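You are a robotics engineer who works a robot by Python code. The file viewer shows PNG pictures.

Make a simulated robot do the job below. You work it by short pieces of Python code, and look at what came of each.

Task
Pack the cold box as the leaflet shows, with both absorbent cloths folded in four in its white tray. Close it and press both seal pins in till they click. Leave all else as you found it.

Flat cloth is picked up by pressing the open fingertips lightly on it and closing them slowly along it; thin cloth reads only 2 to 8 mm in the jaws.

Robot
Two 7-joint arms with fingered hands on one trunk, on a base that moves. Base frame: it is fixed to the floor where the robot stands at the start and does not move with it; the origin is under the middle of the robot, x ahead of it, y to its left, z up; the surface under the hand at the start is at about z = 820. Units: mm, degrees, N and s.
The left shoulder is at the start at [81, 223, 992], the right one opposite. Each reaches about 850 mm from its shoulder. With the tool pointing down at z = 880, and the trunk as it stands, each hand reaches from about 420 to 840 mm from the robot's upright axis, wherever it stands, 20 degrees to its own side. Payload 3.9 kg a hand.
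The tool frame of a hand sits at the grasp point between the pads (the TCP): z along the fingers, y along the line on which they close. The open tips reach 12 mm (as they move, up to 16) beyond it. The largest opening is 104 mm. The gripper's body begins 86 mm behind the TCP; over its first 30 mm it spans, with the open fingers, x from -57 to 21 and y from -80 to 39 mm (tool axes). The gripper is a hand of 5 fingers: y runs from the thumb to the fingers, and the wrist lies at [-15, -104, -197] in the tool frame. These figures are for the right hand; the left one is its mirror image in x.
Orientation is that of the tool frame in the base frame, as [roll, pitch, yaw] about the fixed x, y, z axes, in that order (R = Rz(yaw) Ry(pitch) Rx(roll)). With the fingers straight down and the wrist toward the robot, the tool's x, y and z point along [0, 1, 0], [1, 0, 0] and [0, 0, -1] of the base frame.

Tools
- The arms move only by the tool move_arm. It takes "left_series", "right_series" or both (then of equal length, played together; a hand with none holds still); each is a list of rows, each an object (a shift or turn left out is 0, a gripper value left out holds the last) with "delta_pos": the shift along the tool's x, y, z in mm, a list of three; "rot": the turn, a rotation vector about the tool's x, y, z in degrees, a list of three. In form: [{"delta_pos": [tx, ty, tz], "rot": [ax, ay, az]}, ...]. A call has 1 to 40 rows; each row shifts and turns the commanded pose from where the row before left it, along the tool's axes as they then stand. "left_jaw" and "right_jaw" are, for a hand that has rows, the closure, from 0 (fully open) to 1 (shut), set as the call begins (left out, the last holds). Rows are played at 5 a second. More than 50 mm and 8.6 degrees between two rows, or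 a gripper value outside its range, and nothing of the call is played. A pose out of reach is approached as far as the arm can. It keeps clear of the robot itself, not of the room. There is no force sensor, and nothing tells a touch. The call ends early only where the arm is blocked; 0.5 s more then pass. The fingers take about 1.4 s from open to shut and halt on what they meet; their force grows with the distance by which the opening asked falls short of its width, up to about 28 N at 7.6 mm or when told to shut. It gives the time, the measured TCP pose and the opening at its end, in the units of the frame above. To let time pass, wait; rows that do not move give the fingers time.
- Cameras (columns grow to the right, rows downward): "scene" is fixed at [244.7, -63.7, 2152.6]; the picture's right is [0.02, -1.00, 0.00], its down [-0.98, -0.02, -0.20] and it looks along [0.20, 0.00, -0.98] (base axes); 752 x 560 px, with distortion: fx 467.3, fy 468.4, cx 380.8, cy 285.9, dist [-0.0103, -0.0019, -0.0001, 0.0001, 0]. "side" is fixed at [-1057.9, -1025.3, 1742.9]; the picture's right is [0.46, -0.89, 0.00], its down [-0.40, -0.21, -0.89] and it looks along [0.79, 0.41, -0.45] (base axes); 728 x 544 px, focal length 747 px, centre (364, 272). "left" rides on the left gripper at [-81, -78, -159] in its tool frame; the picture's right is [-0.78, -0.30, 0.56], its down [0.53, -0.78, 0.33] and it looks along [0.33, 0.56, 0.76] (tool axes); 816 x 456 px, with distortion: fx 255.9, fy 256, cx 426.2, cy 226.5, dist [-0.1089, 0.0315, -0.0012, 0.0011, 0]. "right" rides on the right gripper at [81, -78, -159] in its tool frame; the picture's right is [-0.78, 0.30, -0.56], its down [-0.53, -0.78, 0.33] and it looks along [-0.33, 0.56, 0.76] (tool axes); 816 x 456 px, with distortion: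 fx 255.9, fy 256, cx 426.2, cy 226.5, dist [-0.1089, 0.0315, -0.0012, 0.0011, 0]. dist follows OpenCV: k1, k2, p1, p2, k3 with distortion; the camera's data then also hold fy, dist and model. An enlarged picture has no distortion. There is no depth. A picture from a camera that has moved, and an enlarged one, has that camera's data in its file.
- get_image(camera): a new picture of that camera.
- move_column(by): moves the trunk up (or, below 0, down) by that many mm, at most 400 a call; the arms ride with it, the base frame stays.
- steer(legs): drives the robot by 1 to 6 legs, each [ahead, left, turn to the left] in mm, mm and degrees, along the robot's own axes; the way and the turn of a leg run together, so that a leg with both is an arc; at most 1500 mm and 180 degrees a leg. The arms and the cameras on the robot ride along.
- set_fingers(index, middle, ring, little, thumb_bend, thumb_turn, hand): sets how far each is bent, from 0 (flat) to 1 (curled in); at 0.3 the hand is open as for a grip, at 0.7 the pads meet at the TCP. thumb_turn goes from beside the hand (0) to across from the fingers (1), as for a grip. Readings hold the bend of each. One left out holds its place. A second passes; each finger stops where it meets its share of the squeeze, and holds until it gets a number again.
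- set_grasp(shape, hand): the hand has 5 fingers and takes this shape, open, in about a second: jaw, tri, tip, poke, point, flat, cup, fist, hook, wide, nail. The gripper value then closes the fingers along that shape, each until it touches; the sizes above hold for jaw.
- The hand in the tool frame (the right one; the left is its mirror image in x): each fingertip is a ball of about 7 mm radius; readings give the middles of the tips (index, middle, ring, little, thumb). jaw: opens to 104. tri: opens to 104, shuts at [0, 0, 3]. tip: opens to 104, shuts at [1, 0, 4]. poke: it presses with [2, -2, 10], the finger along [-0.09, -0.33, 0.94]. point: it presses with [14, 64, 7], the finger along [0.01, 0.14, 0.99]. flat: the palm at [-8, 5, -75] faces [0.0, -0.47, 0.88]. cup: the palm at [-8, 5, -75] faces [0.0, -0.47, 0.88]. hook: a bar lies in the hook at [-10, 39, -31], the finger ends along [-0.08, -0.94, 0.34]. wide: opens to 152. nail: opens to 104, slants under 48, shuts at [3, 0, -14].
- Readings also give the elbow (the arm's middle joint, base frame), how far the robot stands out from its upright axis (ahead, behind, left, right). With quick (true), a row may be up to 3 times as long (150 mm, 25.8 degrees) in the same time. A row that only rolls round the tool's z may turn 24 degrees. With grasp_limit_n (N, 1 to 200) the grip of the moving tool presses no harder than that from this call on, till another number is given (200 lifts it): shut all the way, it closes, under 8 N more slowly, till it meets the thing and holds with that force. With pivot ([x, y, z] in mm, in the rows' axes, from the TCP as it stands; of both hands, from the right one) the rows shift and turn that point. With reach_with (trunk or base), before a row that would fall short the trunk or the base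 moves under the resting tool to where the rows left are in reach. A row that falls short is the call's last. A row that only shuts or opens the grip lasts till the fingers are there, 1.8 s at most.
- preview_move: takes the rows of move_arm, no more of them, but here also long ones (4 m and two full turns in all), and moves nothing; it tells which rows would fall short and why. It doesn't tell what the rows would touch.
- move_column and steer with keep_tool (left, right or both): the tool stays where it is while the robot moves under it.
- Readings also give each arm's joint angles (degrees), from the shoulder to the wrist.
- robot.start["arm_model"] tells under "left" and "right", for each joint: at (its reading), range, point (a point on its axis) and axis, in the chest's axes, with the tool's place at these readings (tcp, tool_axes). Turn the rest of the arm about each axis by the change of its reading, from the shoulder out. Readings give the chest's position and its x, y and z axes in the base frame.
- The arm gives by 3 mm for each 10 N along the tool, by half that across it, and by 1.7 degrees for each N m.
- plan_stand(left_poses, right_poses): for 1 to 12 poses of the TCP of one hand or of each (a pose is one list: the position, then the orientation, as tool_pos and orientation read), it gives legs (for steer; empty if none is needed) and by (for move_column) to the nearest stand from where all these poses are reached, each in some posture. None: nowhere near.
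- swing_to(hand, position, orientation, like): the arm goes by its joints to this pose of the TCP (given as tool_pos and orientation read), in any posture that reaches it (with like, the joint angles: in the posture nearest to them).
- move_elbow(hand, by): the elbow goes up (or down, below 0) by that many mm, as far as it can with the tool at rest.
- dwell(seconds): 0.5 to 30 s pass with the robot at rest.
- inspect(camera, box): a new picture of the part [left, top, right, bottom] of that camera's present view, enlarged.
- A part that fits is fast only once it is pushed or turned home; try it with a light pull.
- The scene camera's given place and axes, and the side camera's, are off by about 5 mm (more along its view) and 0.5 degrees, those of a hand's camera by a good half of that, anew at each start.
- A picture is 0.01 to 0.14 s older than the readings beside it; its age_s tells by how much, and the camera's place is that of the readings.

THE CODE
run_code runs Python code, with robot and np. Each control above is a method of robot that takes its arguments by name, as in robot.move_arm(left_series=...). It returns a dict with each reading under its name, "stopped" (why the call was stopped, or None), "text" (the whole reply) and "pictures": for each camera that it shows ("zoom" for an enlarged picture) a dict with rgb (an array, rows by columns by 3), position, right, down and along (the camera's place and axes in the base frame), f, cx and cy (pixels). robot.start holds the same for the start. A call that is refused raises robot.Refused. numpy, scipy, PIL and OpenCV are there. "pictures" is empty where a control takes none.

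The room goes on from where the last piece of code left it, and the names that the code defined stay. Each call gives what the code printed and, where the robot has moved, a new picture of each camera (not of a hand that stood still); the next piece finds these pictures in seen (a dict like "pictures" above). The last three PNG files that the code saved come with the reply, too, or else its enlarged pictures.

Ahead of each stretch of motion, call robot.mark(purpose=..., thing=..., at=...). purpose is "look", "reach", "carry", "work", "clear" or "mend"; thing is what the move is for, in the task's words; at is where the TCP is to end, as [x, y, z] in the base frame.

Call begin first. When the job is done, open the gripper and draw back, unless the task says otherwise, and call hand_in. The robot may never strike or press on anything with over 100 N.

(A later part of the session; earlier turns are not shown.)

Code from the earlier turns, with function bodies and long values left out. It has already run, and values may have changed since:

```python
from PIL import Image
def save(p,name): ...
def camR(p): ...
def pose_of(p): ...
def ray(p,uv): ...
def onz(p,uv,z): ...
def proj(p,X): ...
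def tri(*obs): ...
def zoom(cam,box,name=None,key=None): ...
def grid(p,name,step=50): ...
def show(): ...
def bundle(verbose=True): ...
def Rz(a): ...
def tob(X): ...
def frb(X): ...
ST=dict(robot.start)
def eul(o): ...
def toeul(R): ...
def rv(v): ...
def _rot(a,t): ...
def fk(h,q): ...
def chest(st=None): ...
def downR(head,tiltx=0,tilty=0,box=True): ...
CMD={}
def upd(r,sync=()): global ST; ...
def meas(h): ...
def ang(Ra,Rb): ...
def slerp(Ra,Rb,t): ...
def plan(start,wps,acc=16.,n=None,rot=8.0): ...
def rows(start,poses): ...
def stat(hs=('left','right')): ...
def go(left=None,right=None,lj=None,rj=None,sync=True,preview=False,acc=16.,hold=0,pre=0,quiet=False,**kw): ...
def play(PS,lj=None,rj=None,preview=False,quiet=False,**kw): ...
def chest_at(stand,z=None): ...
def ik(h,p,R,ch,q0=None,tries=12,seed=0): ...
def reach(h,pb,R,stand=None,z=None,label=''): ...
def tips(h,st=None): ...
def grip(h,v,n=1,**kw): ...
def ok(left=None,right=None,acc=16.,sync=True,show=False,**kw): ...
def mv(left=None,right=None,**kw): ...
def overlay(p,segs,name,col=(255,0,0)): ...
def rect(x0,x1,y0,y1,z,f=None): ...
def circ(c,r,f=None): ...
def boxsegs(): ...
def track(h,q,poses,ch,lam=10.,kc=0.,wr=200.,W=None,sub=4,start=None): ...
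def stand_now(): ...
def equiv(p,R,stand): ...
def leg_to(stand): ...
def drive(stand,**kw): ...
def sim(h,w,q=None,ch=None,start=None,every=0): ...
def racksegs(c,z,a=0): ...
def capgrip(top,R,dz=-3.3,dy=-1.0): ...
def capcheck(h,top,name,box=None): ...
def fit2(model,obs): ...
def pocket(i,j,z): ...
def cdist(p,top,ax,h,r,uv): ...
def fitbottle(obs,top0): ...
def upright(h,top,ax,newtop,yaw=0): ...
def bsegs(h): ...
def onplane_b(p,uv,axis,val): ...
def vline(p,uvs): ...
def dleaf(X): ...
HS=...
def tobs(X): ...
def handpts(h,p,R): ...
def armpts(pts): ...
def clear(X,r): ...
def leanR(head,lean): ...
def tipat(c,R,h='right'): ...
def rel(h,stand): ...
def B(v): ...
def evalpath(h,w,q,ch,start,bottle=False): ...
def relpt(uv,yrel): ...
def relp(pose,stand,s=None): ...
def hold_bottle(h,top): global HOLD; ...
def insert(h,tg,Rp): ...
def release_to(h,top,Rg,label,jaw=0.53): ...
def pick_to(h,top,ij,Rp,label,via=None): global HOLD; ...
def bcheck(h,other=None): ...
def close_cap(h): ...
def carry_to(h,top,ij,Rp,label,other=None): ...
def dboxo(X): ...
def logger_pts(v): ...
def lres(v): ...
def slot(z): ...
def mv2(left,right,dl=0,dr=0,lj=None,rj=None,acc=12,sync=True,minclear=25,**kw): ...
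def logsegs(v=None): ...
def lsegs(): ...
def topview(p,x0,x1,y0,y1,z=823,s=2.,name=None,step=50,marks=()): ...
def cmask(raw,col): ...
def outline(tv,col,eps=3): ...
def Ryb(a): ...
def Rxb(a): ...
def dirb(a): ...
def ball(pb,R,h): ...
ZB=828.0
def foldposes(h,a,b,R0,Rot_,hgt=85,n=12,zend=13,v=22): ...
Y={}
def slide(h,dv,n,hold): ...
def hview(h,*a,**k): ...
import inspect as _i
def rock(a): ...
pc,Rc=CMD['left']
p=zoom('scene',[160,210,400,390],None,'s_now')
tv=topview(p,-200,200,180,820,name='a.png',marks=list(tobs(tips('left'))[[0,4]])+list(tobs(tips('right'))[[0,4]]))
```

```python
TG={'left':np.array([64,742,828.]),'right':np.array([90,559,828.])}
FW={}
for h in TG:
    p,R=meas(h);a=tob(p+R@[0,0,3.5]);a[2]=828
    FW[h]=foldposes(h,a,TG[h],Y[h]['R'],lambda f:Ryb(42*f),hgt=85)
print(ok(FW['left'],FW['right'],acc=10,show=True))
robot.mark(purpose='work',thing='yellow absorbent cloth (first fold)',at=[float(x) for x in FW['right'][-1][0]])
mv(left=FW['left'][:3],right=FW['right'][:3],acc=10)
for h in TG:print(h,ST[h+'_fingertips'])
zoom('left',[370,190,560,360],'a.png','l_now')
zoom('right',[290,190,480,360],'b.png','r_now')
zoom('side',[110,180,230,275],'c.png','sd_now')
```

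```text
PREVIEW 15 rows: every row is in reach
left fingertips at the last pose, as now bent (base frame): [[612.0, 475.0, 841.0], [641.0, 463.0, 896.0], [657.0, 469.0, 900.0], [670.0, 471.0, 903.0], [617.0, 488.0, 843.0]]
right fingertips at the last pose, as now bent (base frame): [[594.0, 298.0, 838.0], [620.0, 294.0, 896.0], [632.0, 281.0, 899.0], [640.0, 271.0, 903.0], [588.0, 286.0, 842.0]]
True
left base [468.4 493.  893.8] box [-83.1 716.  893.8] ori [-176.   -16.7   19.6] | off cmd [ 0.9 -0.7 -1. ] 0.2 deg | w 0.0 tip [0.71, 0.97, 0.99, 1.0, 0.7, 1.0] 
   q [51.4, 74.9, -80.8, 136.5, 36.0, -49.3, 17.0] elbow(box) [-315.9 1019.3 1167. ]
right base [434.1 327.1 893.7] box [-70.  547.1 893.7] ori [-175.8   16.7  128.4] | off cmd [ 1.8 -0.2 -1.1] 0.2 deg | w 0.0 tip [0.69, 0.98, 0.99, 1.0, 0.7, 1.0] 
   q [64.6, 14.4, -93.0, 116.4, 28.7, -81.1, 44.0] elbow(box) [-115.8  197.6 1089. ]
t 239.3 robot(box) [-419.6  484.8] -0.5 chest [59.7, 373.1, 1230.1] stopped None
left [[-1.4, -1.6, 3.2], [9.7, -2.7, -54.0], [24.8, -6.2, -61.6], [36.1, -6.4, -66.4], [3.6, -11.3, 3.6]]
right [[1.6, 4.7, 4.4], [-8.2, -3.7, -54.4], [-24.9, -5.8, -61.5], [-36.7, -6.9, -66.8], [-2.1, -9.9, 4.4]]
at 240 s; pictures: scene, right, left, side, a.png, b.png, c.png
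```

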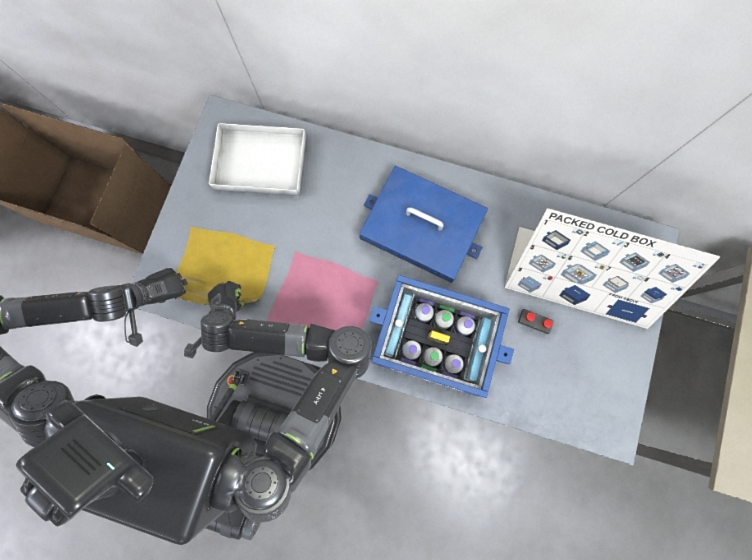

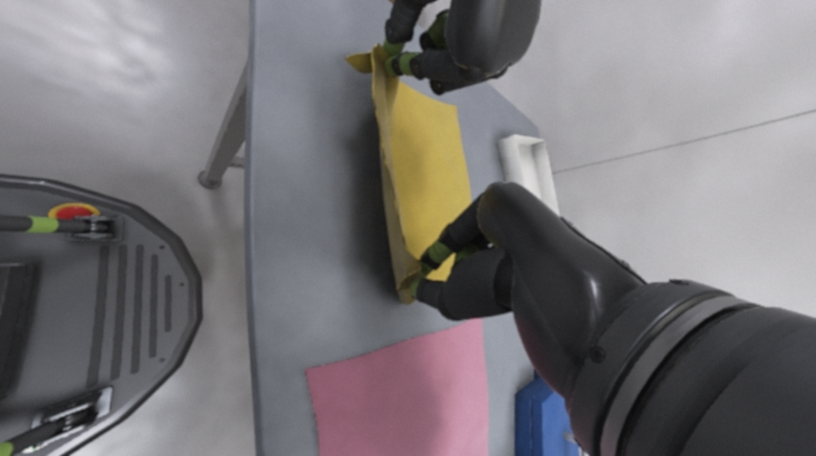

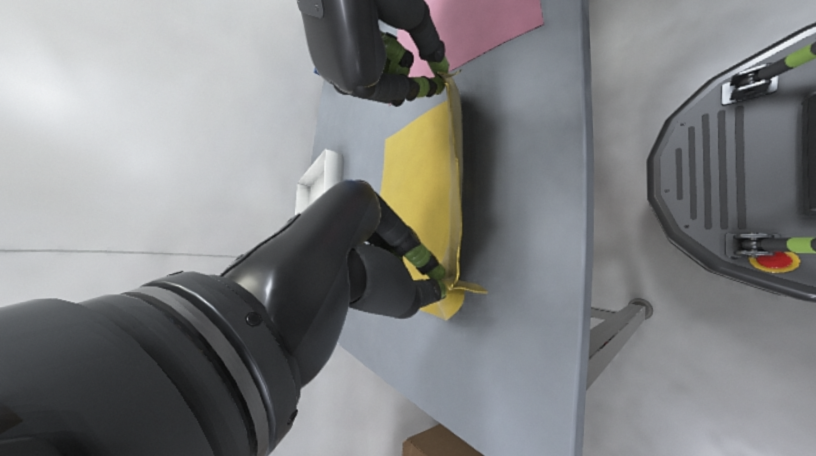

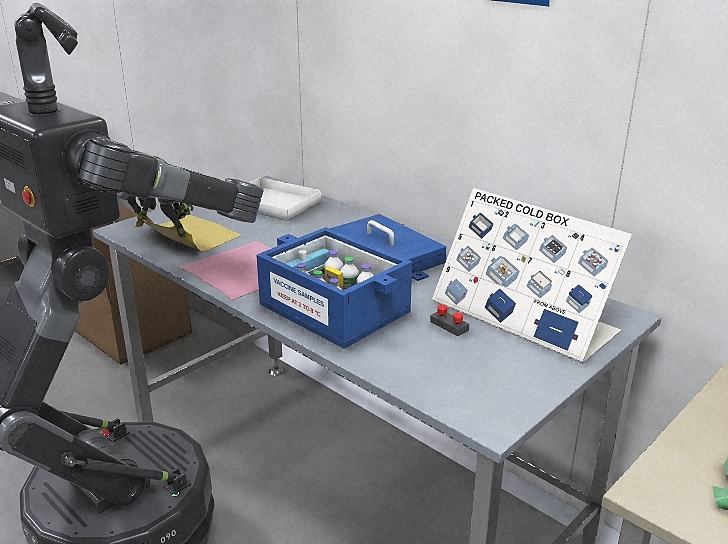

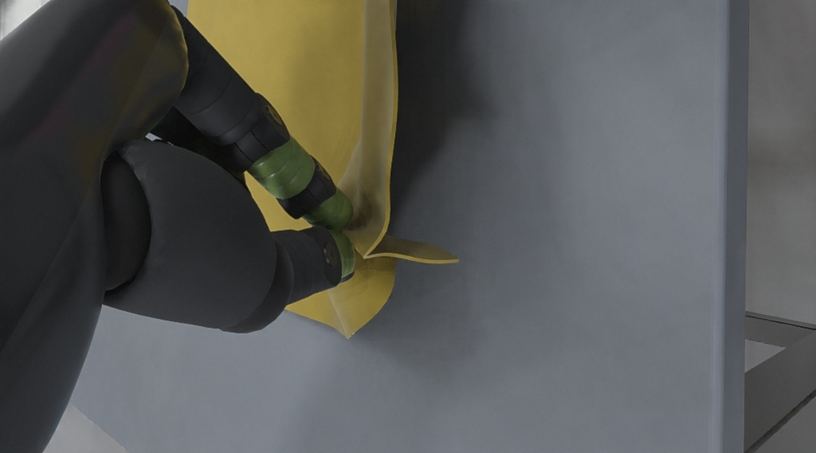

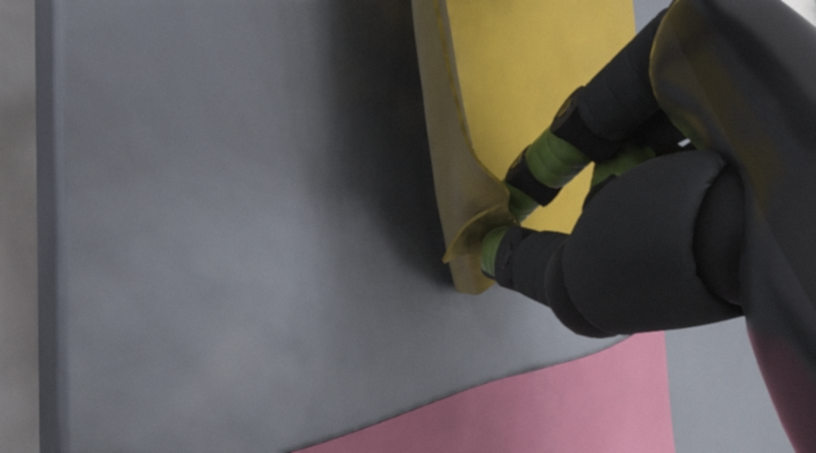

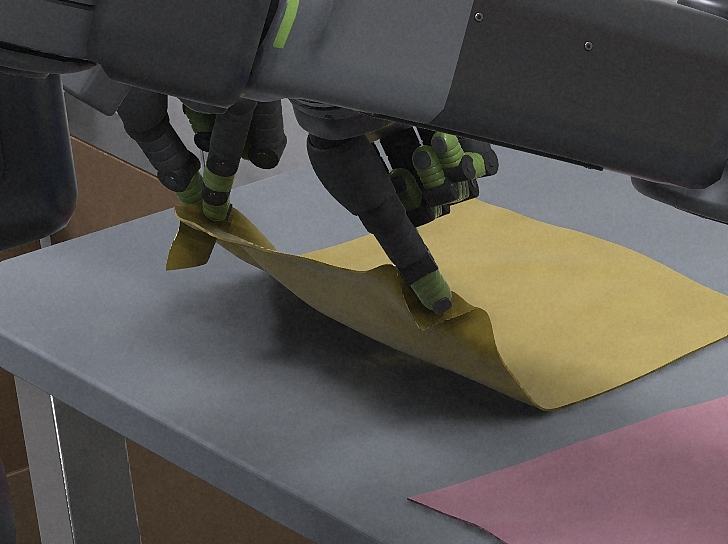

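```python
mv(left=FW['left'][3:11],right=FW['right'][3:11],acc=10)
for h in TG:print(h,ST[h+'_fingertips'])
zoom('left',[370,190,560,360],'a.png','l_now')
zoom('right',[290,190,480,360],'b.png','r_now')
zoom('side',[130,170,260,275],'c.png','sd_now')
```

```text
left base [615.3 475.2 864.5] box [ 62.9 739.8 864.5] ori [-160.4    6.8   18. ] | off cmd [ 0.1 -1.1 -0.5] 0.5 deg | w 0.0 tip [0.71, 0.98, 1.0, 1.0, 0.7, 1.0] 
   q [65.1, 47.2, -76.7, 80.7, 87.6, -68.4, -25.4] elbow(box) [-183.9  933.6 1134. ]
right base [589.8 295.2 864.3] box [ 88.5 559.8 864.3] ori [-160.2   -6.8  130. ] | off cmd [ 0.2  0.2 -0.7] 0.4 deg | w 0.0 tip [0.68, 1.0, 1.0, 1.0, 0.7, 1.0] 
   q [68.7, -1.0, -78.1, 52.3, 73.8, -69.3, -5.5] elbow(box) [ -99.6  285.5 1113. ]
t 247.2 robot(box) [-419.6  484.8] -0.5 chest [61.5, 372.7, 1231.0] stopped None
left [[-2.5, 0.5, 2.7], [9.2, -3.1, -55.0], [24.4, -5.4, -61.8], [37.1, -6.5, -68.3], [2.7, -11.1, 4.8]]
right [[0.5, 3.8, 4.3], [-8.6, -2.1, -59.2], [-25.4, -4.1, -64.9], [-36.7, -6.6, -70.4], [-2.8, -9.2, 3.9]]
at 248 s; pictures: scene, right, left, side, a.png, b.png, c.png
```

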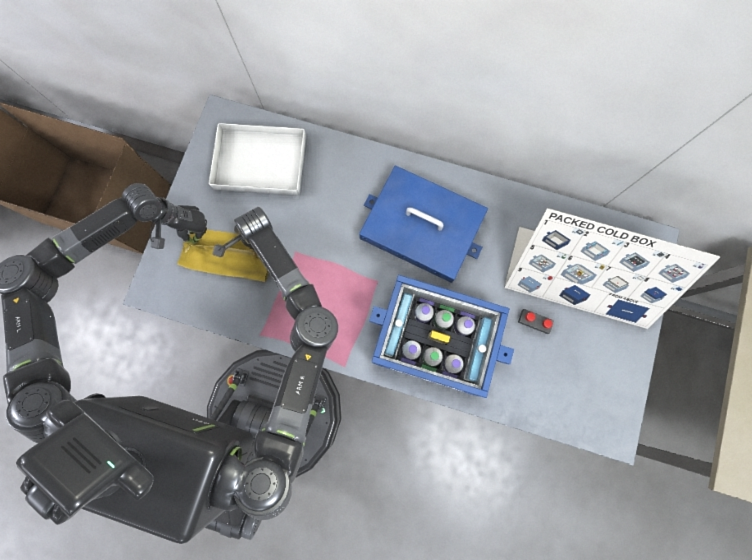

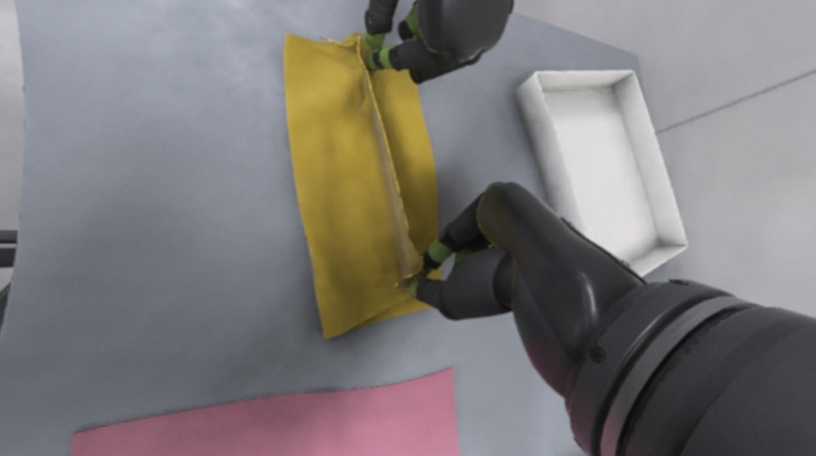

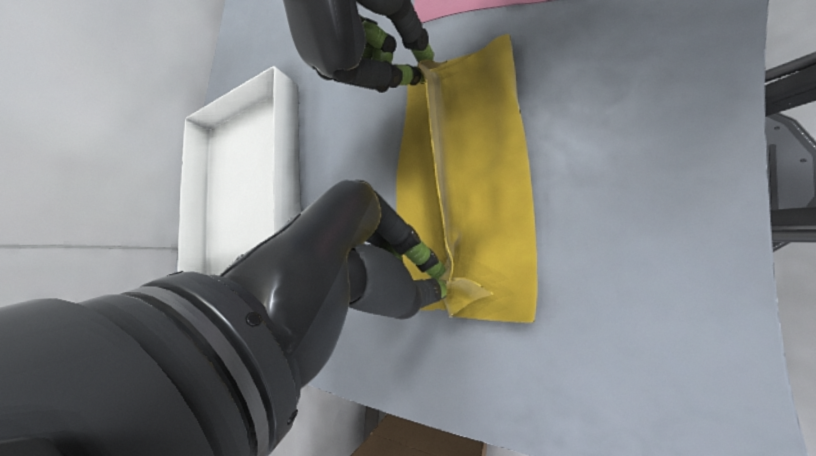

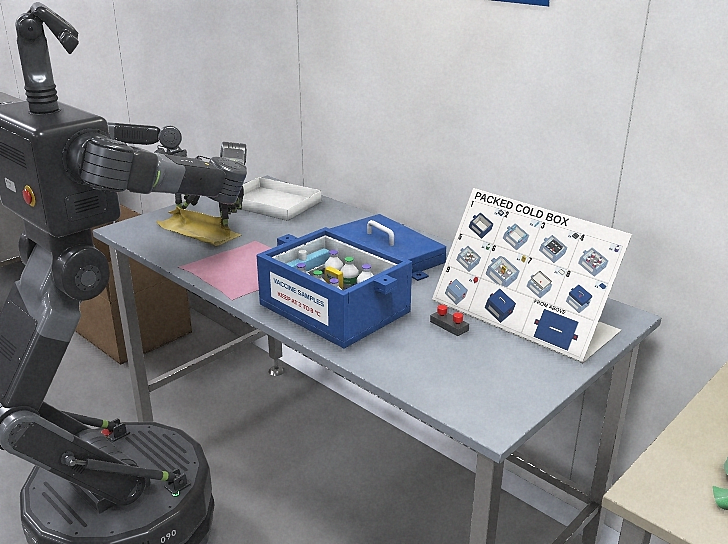

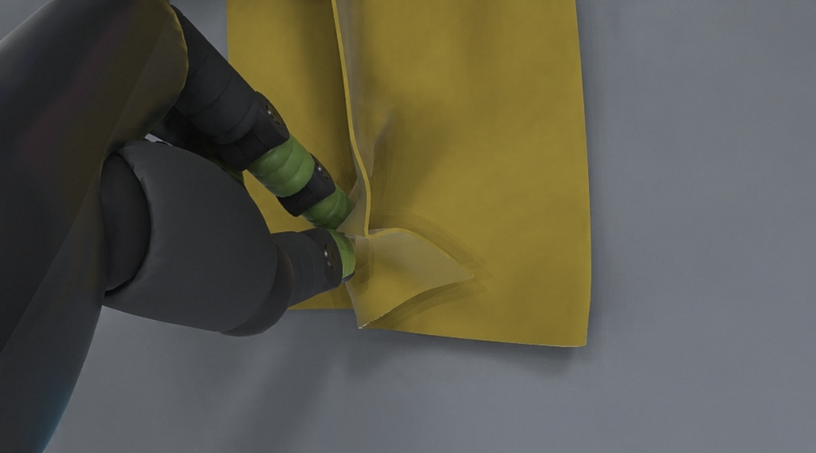

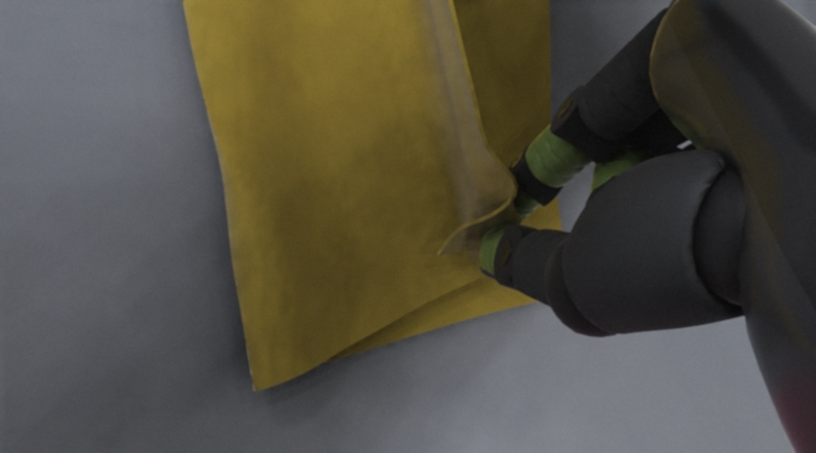

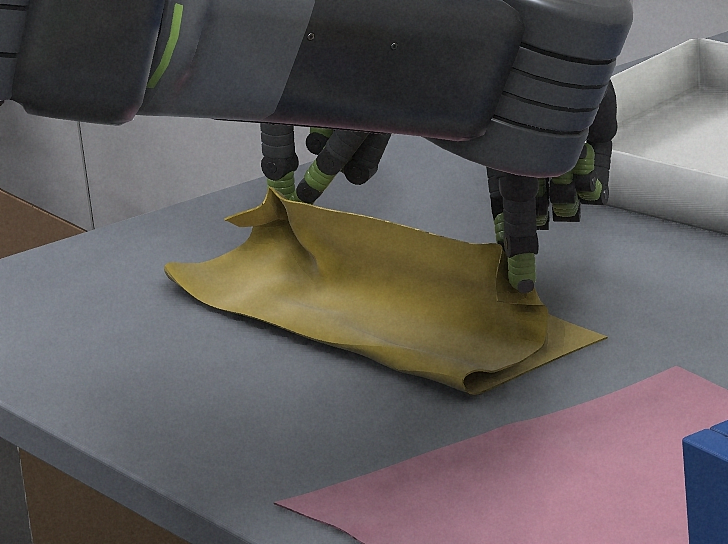

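```python
p=zoom('scene',[160,200,320,320],None,'s_now')
tv=topview(p,-100,200,450,820,z=828,s=2.4,name='a.png',marks=list(tobs(tips('left'))[[0,4]])+list(tobs(tips('right'))[[0,4]]))
c=outline(tv,'y')
p=dict(seen['left']);p['name']='left'
tv=topview(p,-100,200,450,820,z=826,s=2.4,name='b.png')
p=dict(seen['right']);p['name']='right'
tv=topview(p,-100,200,450,820,z=826,s=2.4,name='c.png')
```

```text
y area 23366 (0.35 of flat) [(41, 515), (86, 566), (97, 609), (109, 625), (75, 651), (85, 600), (79, 607), (81, 584), (70, 655), (45, 661), (44, 689), (64, 694), (63, 706), (66, 694), (78, 685), (79, 671), (124, 636), (129, 651), (122, 646), (110, 733), (83, 738), (58, 751), (56, 748), (55, 753), (62, 764), (56, 769), (53, 785), (40, 780), (-12, 778), (-16, 754), (-8, 656), (13, 517), (18, 513)]
at 248 s; pictures: a.png, b.png, c.png
```

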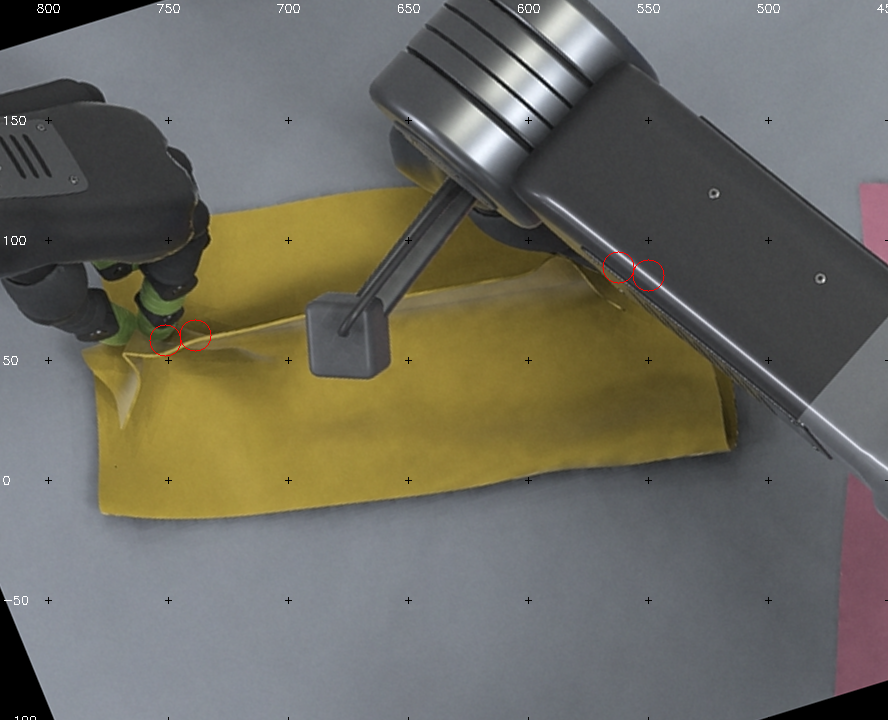

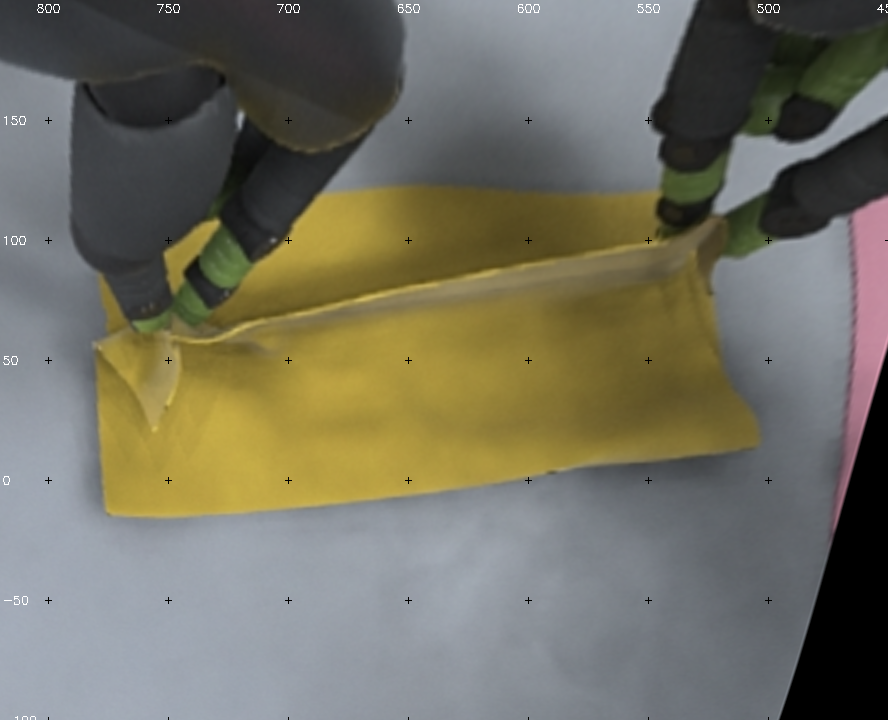

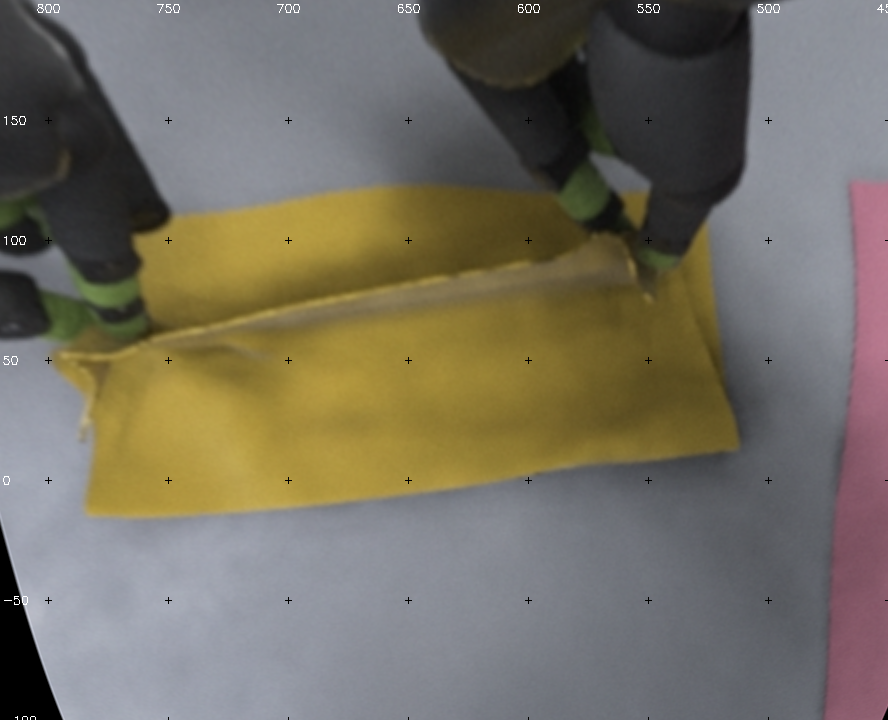

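```python
W={};W2={}
for h in TG:
    p,R=meas(h);W[h]=[(p+B([-5,0,-8]),None,8)]
robot.mark(purpose='work',thing='yellow absorbent cloth (first fold)',at=[float(x) for x in W['right'][0][0]])
mv(left=W['left'],right=W['right'],quiet=True)
for h,s in(('left',1),('right',-1)):
    p,R=CMD[h];W2[h]=[(p+B([6,2*s,8]),None,3,4),(p+B([25,12*s,70]),Ryb(-14)@R,25)]
robot.mark(purpose='clear',thing='yellow absorbent cloth',at=[float(x) for x in W2['right'][-1][0]])
mv(left=W2['left'],right=W2['right'],lj=0.5,rj=0.5,grasp_limit_n=12,sync=False)
zoom('side',[130,170,260,275],'c.png','sd_now')
p=dict(seen['left']);p['name']='left'
tv=topview(p,-100,200,450,820,z=824,s=2.4,name='a.png');c=outline(tv,'y')
p=dict(seen['right']);p['name']='right'
tv=topview(p,-100,200,450,820,z=824,s=2.4,name='b.png');c=outline(tv,'y')
```

```text
left base [637.2 482.4 926.6] box [ 82.  752.8 926.6] ori [-167.8   -5.1   17.9] | off cmd [-0.6  1.2  0.1] 0.5 deg | w 52.1 tip [0.5, 0.93, 0.95, 0.96, 0.5, 1.0] 
   q [69.3, 55.4, -75.8, 93.5, 81.5, -62.3, -20.9] elbow(box) [-209.9  965.7 1162. ]
right base [604.7 278.8 926.4] box [107.3 548.1 926.4] ori [-167.6    5.   130.1] | off cmd [-1.   0.7  0.1] 0.4 deg | w 51.7 tip [0.5, 0.93, 0.95, 0.96, 0.5, 1.0] 
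   q [74.0, 6.8, -80.2, 71.0, 64.4, -67.6, 6.1] elbow(box) [ -89.7  240.5 1141. ]
t 251.4 robot(box) [-419.6  484.8] -0.5 chest [61.4, 372.8, 1230.4] stopped None
y area 27895 (0.41 of flat) [(109, 515), (109, 521), (105, 520), (86, 541), (85, 589), (68, 685), (91, 585), (91, 571), (90, 576), (89, 566), (92, 569), (90, 561), (94, 561), (95, 551), (93, 559), (89, 558), (89, 544), (109, 523), (103, 541), (108, 536), (112, 542), (121, 543), (122, 664), (120, 688), (63, 740), (68, 747), (62, 757), (63, 766), (84, 778), (61, 774), (55, 780), (-12, 776), (-15, 745), (-11, 687), (14, 505), (22, 503), (46, 518), (84, 524)]
y area 30368 (0.45 of flat) [(106, 526), (90, 538), (89, 547), (99, 555), (114, 549), (120, 551), (118, 562), (107, 557), (104, 560), (105, 574), (120, 590), (124, 641), (108, 756), (110, 765), (100, 768), (64, 761), (59, 773), (64, 784), (51, 799), (33, 784), (12, 782), (-13, 786), (-16, 766), (-11, 691), (13, 513)]
at 251 s; pictures: scene, right, left, side, c.png, a.png, b.png
```

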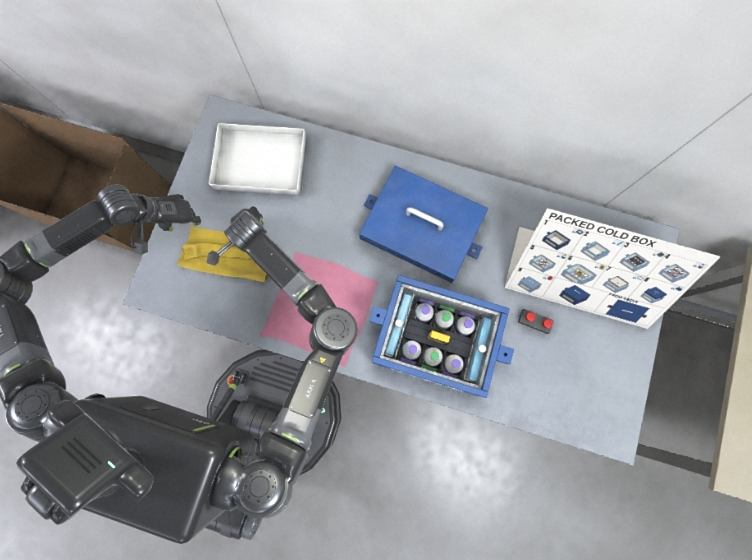

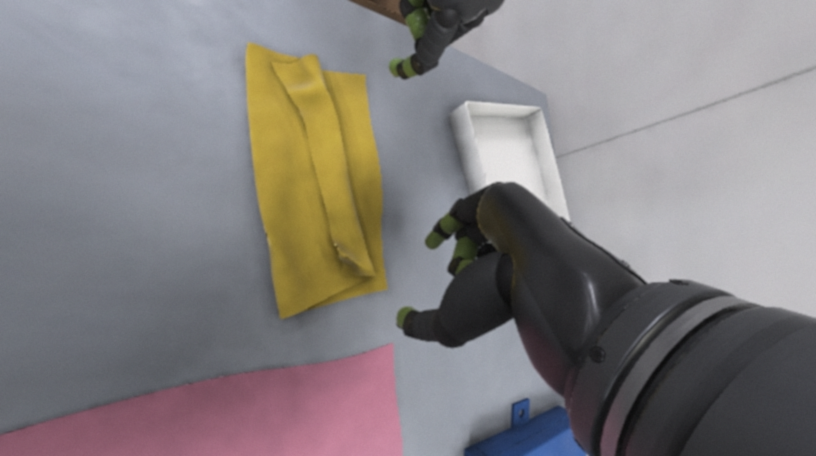

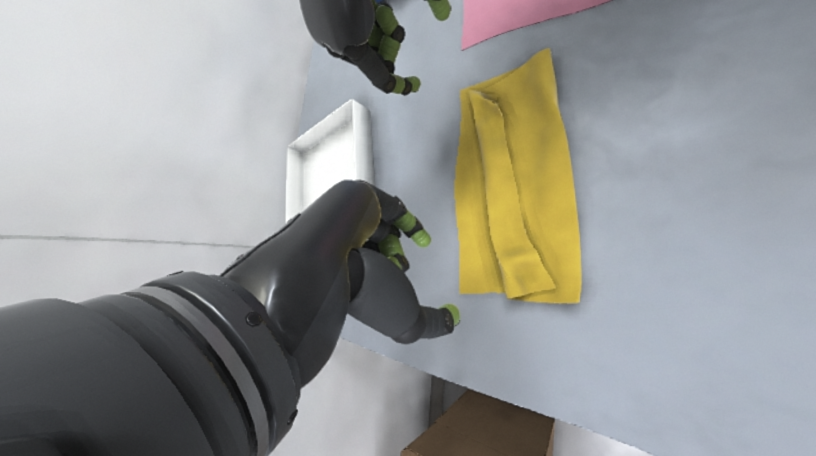

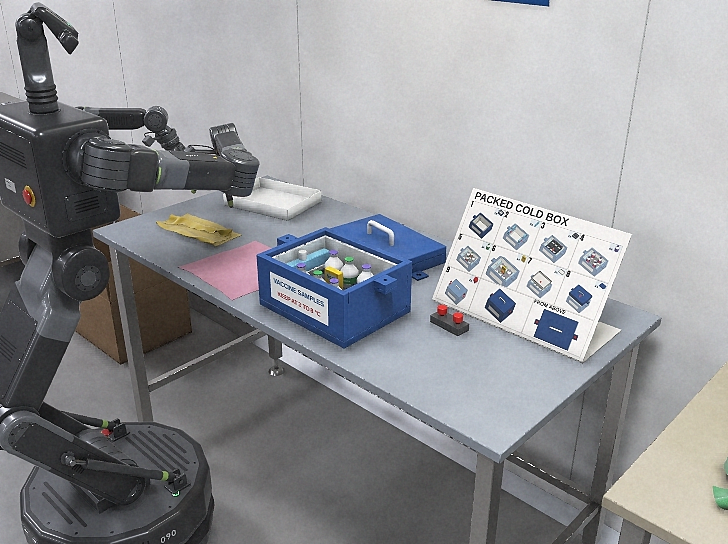

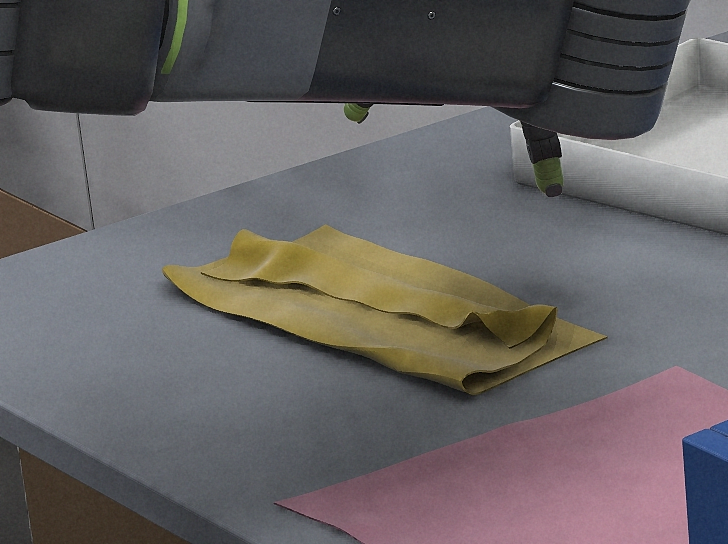

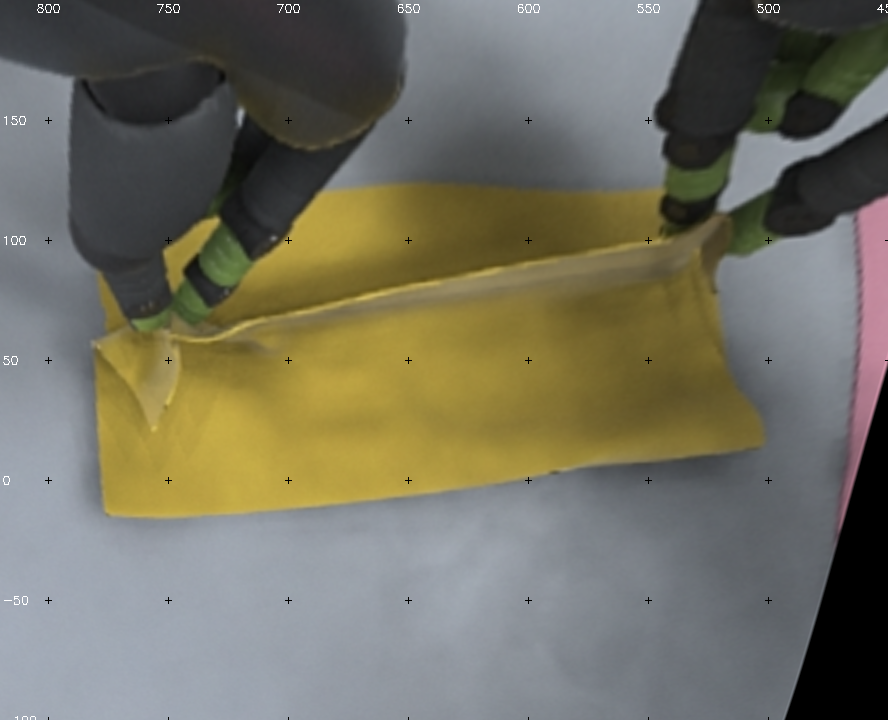

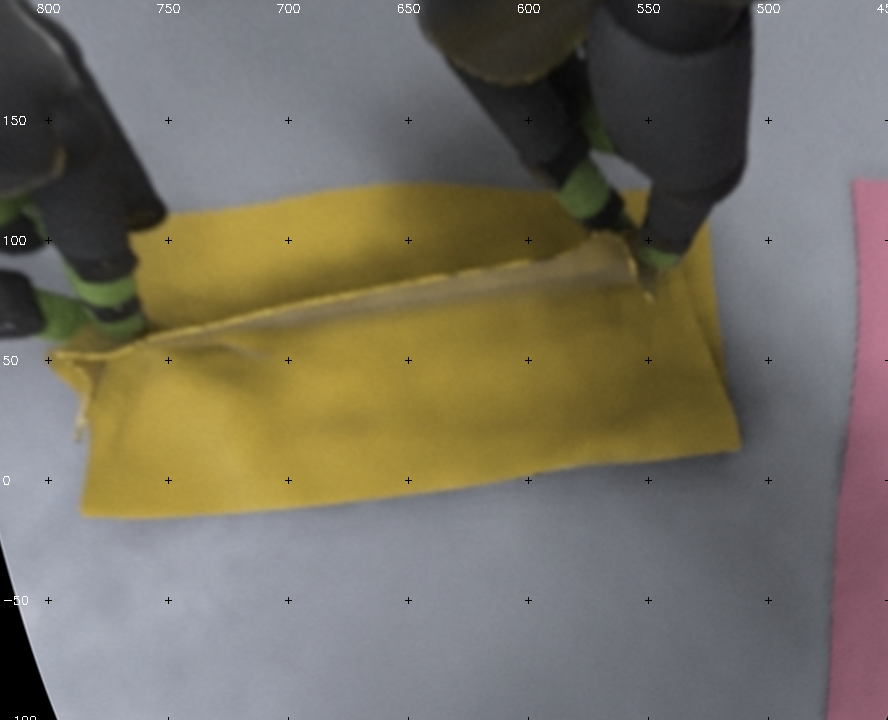

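```python
pl=zoom('left',[400,30,640,320],'a.png','lf')
pr=zoom('right',[200,30,440,330],'b.png','rf')
p=zoom('scene',[160,200,320,320],None,'s_now')
t1=topview(p,-50,160,480,820,z=828,s=2.4,name='t1.png',step=25)
t2=topview(pl,-50,160,480,820,z=828,s=2.4,name='t2.png',step=25)
t3=topview(pr,-50,160,480,820,z=828,s=2.4,name='t3.png',step=25)
Image.fromarray(np.vstack([np.array(Image.open('t%d.png'%i)) for i in(1,2,3)])).save('c.png')
Image.open('a.png').save('a.png');Image.open('b.png').save('b.png');Image.open('c.png').save('c.png')
```

```text
at 251 s; pictures: a.png, b.png, c.png
```

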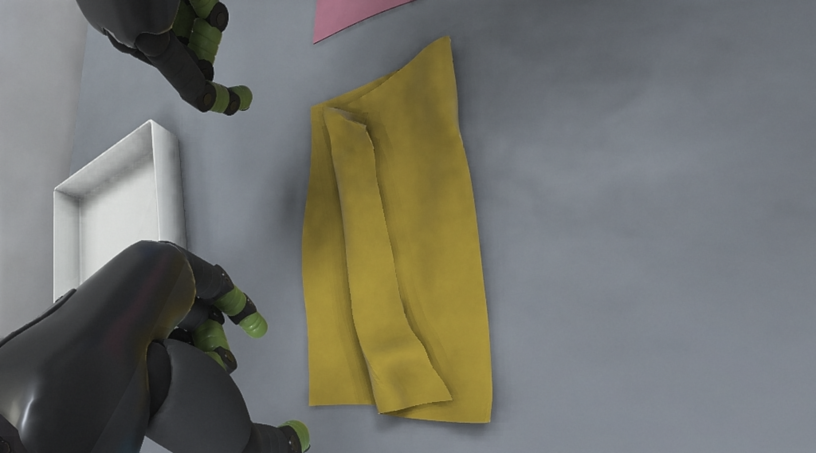

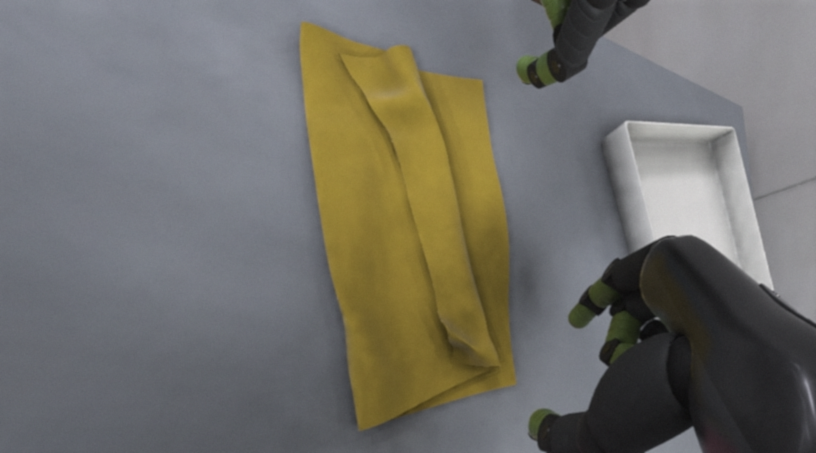

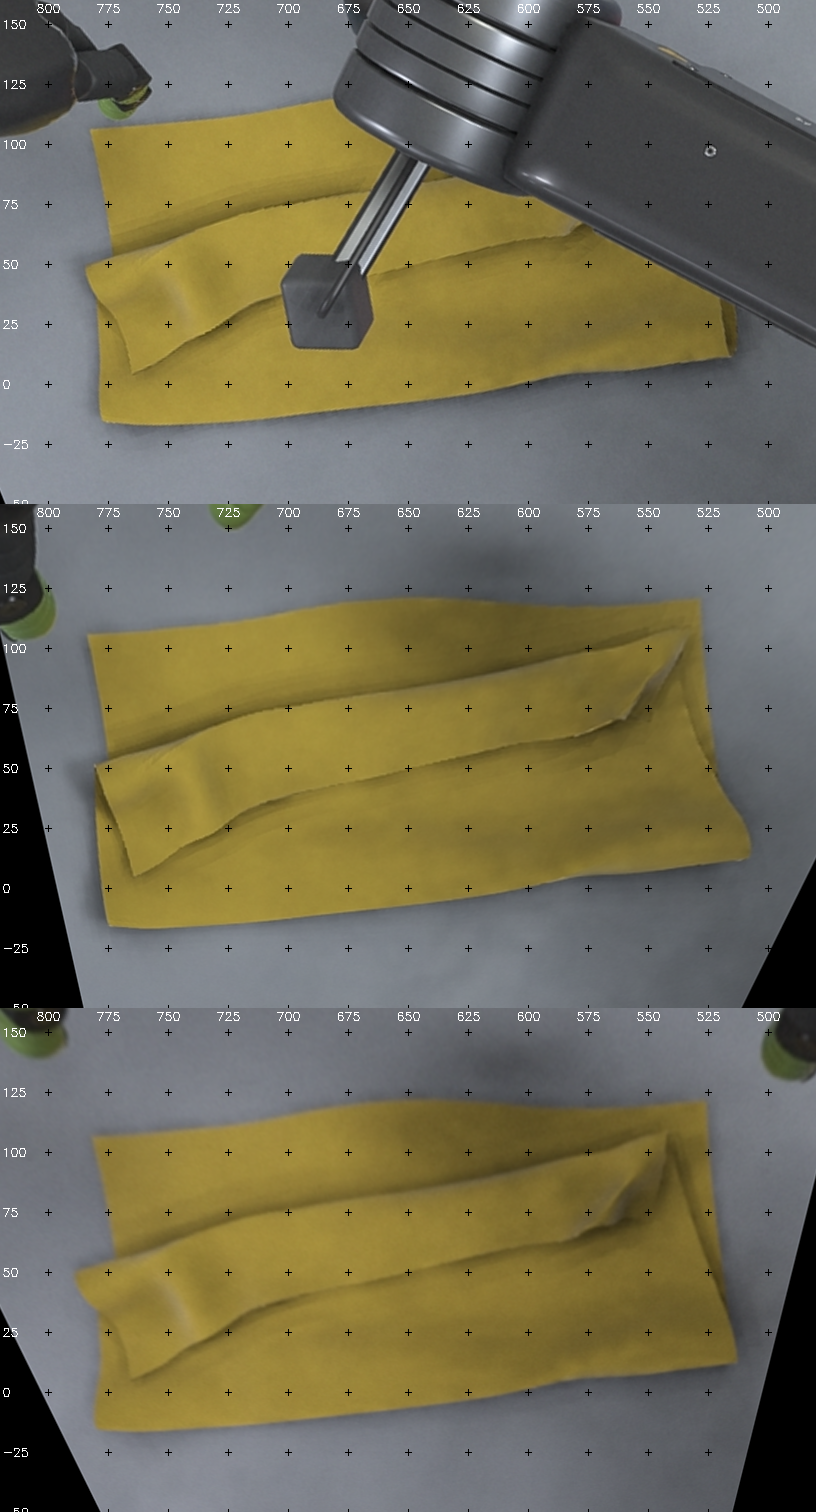

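```python
a=zoom('right',[325,230,405,290],'a.png','rf2')
b=zoom('left',[445,70,525,130],'b.png','lf2')
ps=zoom('side',[150,205,245,255],'c.png','sf2')
for nm,ul,ur in(('Lcorner',(452,400),(341,55)),('Lcrease',(380,413),(408,46)),('arch',(366,126),(441,322)),('Rcrease',(325,108),(499,365))):
    X,e=tri((pl,ul),(pr,ur));print(nm,tob(X),e)
```

```text
Lcorner [  5.5 764.7 827.6] [0.7 0.7]
Lcrease [ 46.7 778.2 840.6] [0.2 0.2]
arch [ 59.8 577.8 854.6] [0.9 0.9]
Rcrease [101.5 543.7 841. ] [1.2 1.2]
at 251 s; pictures: a.png, b.png, c.png
```

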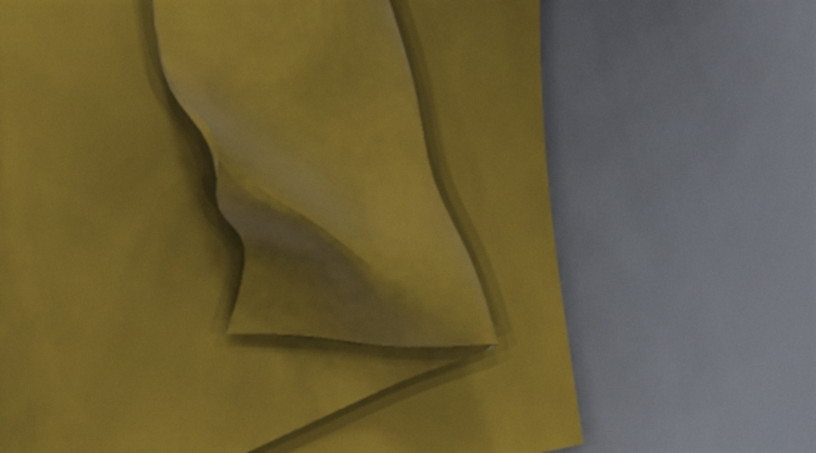

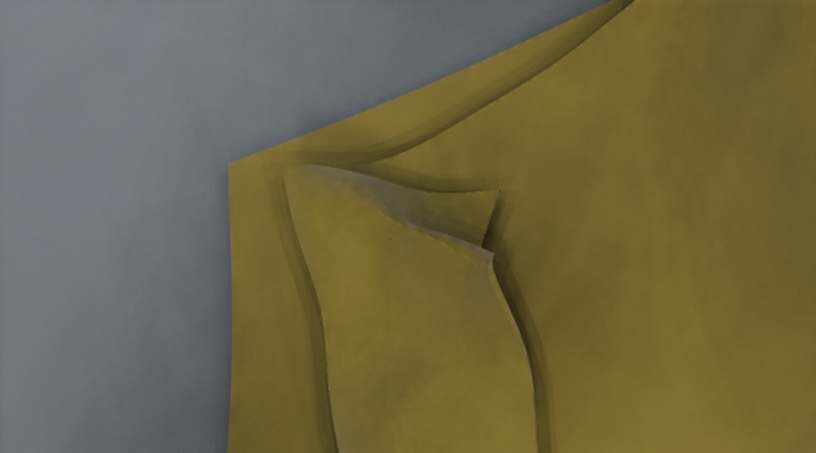

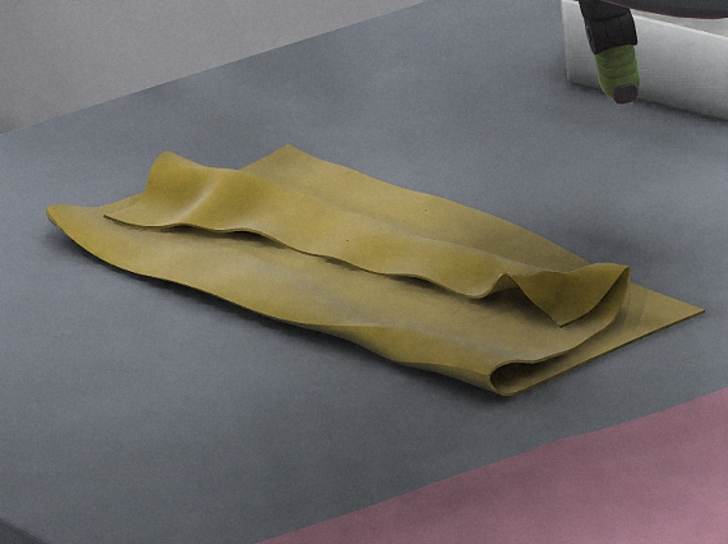

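```python
for nm,obs in(('Rcorner',[(a,(228,333)),(b,(499,190)),(ps,(561,326))]),('arch',[(b,(493,254)),(ps,(505,274))]),('Rcrease',[(a,(496,347)),(ps,(629,267))]),('Lcorner',[(pl,(452,400)),(pr,(341,55)),(ps,(104,217))]),('FR',[(a,(582,443)),(b,(229,163)),(ps,(705,311))])):
    X,e=tri(*obs);print(nm,tob(X),e)
print(HS)
def thumbpose(h,pb,R,th): return frb(pb)-R@np.array(th)
thL=np.array(ST['left_fingertips'][4]);thR=np.array(ST['right_fingertips'][4]);print(thL,thR,ST['left_fingertips'][0],ST['right_fingertips'][0])
```

```text
Rcorner [ 70.6 547.5 825. ] [0.6 0.5 0.2]
arch [ 63.6 570.8 842.9] [1. 1.]
Rcrease [102.7 543.1 841.7] [0.8 0.8]
Lcorner [  5.3 764.9 827.4] [0.6 0.9 0.6]
FR [123.6 524.4 821.8] [0.9 0.5 0.6]
[[   1.   33.    4.    8.]
 [   6.   42.  -40.   12.]
 [  12.   22.  -80.   15.]
 [ -45.   12.  -85.   15.]
 [ -12.   32.  -35.   12.]
 [ -45.   25.  -40.   12.]
 [   0.  -34.    3.    8.]
 [   0.  -40.  -25.   12.]
 [   3.  -45.  -60.   18.]
 [   5.  -48.  -95.   22.]
 [ -15.  -15. -105.   40.]
 [ -15.  -60. -138.   43.]
 [ -15. -104. -197.   55.]
 [  81.  -78. -159.   28.]
 [  40.  -85. -168.   16.]]
[ -0.1 -34.7   2.9] [  0.2 -33.9   3.2] [-0.1, 33.3, 3.7] [-0.5, 33.9, 4.0]
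at 251 s; pictures: none, as the robot has not moved
```

```python
def tp(pb,R,th=thR): return frb(pb)-R@np.array(th)
for hd,tl,ln in((40,-20,-10),(45,-25,-10),(45,-25,0),(50,-25,10)):
    R=downR(hd,tl,ln)
    w=[(tp((36,564,868),R),R,30,20),(tp((48,567,835),R),None,14,6),(tp((108,578,834),R),None,10,20),(tp((102,620,834),R),None,12),(tp((90,700,834),R),None,12),(tp((76,745,834),R),None,12),(tp((100,775,836),R),None,12)]
    print(hd,tl,ln);ok(right=w,show=True);o=sim('right',w)
    print(np.round(handpts('right',w[2][0],R)[0][[0,6,7,8,9,12,13]]))
```

```text
40 -20 -10
PREVIEW 31 rows: right hand would fall short: row 28, 29, 30, 31 (row 28: the arm would meet the robot's body; short by 12.0 mm and 0.0 degrees; the last pose is in reach with the trunk moved by -250.0 mm; with reach_with the robot looks for a place from which the rows are in reach)
right fingertips at the last pose, as now bent (base frame): [[719.0, 523.0, 860.0], [671.0, 502.0, 896.0], [671.0, 486.0, 906.0], [671.0, 475.0, 912.0], [661.0, 498.0, 838.0]]
 sim right 30 [  67.  -23. -113.   34.   23.  -38.   70.] elb [-137.  408. 1105.] wr [ 10. 639. 974.] err 112.8
  max err 112.8 min elbow z 1024 min margin [ 97.   0.  34.  32. 101.  49. 102.]
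[[156. 619. 856.]
 [108. 578. 834.]
 [ 93. 572. 858.]
 [ 75. 568. 888.]
 [ 59. 565. 919.]
 [ -8. 507. 998.]
 [-31. 602. 956.]]
45 -25 -10
PREVIEW 32 rows: right hand would fall short: row 30, 31, 32 (row 30: the arm would meet the robot's body; short by 9.0 mm and 0.0 degrees; the last pose is in reach with the trunk moved by -250.0 mm; with reach_with the robot looks for a place from which the rows are in reach)
right fingertips at the last pose, as now bent (base frame): [[715.0, 527.0, 865.0], [666.0, 500.0, 896.0], [666.0, 484.0, 905.0], [667.0, 473.0, 911.0], [661.0, 498.0, 837.0]]
 sim right 31 [  63.  -23. -104.   37.    6.  -30.   72.] elb [-144.  409. 1091.] wr [-10. 655. 976.] err 43.0
  max err 43.0 min elbow z 1008 min margin [ 97.   0.  43.  35. 101.  49. 100.]
[[151. 622. 861.]
 [108. 578. 834.]
 [ 92. 569. 857.]
 [ 73. 562. 885.]
 [ 55. 556. 915.]
 [-11. 487. 985.]
 [-40. 582. 947.]]
45 -25 0
PREVIEW 32 rows: right hand would fall short: row 31, 32 (row 31: the arm would meet the robot's body; short by 7.0 mm and 0.0 degrees; the last pose is in reach with the trunk moved by -50.0 mm; with reach_with the robot looks for a place from which the rows are in reach)
right fingertips at the last pose, as now bent (base frame): [[715.0, 527.0, 865.0], [671.0, 493.0, 896.0], [673.0, 475.0, 902.0], [674.0, 464.0, 907.0], [661.0, 498.0, 838.0]]
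 sim right 31 [ 60. -23. -90.  35.  14. -19.  56.] elb [-151.  410. 1080.] wr [  3. 654. 988.] err 4.7
  max err 4.7 min elbow z 1006 min margin [ 97.   0.  57.  33. 101.  49. 116.]
[[151. 622. 862.]
 [108. 578. 834.]
 [ 96. 566. 857.]
 [ 80. 554. 887.]
 [ 66. 543. 917.]
 [ 14. 463. 986.]
 [-26. 558. 962.]]
50 -25 10
PREVIEW 32 rows: right hand would fall short: row 31, 32 (row 31: the arm would meet the robot's body; short by 4.0 mm and 0.0 degrees; the last pose is in reach with the trunk moved by -100.0 mm; with reach_with the robot looks for a place from which the rows are in reach)
right fingertips at the last pose, as now bent (base frame): [[712.0, 532.0, 865.0], [677.0, 487.0, 893.0], [682.0, 470.0, 898.0], [686.0, 458.0, 900.0], [662.0, 498.0, 837.0]]
 sim right 31 [ 61. -23. -90.  27.  97. -10. -22.] elb [-147.  410. 1087.] wr [ 38. 626. 983.] err 6.3
  max err 6.3 min elbow z 1024 min margin [ 97.   0.  57.  25.  67.  49. 149.]
[[146. 625. 862.]
 [108. 578. 834.]
 [101. 562. 857.]
 [ 91. 545. 886.]
 [ 83. 529. 916.]
 [ 52. 434. 981.]
 [ -4. 524. 973.]]
at 251 s; pictures: scene, side
```

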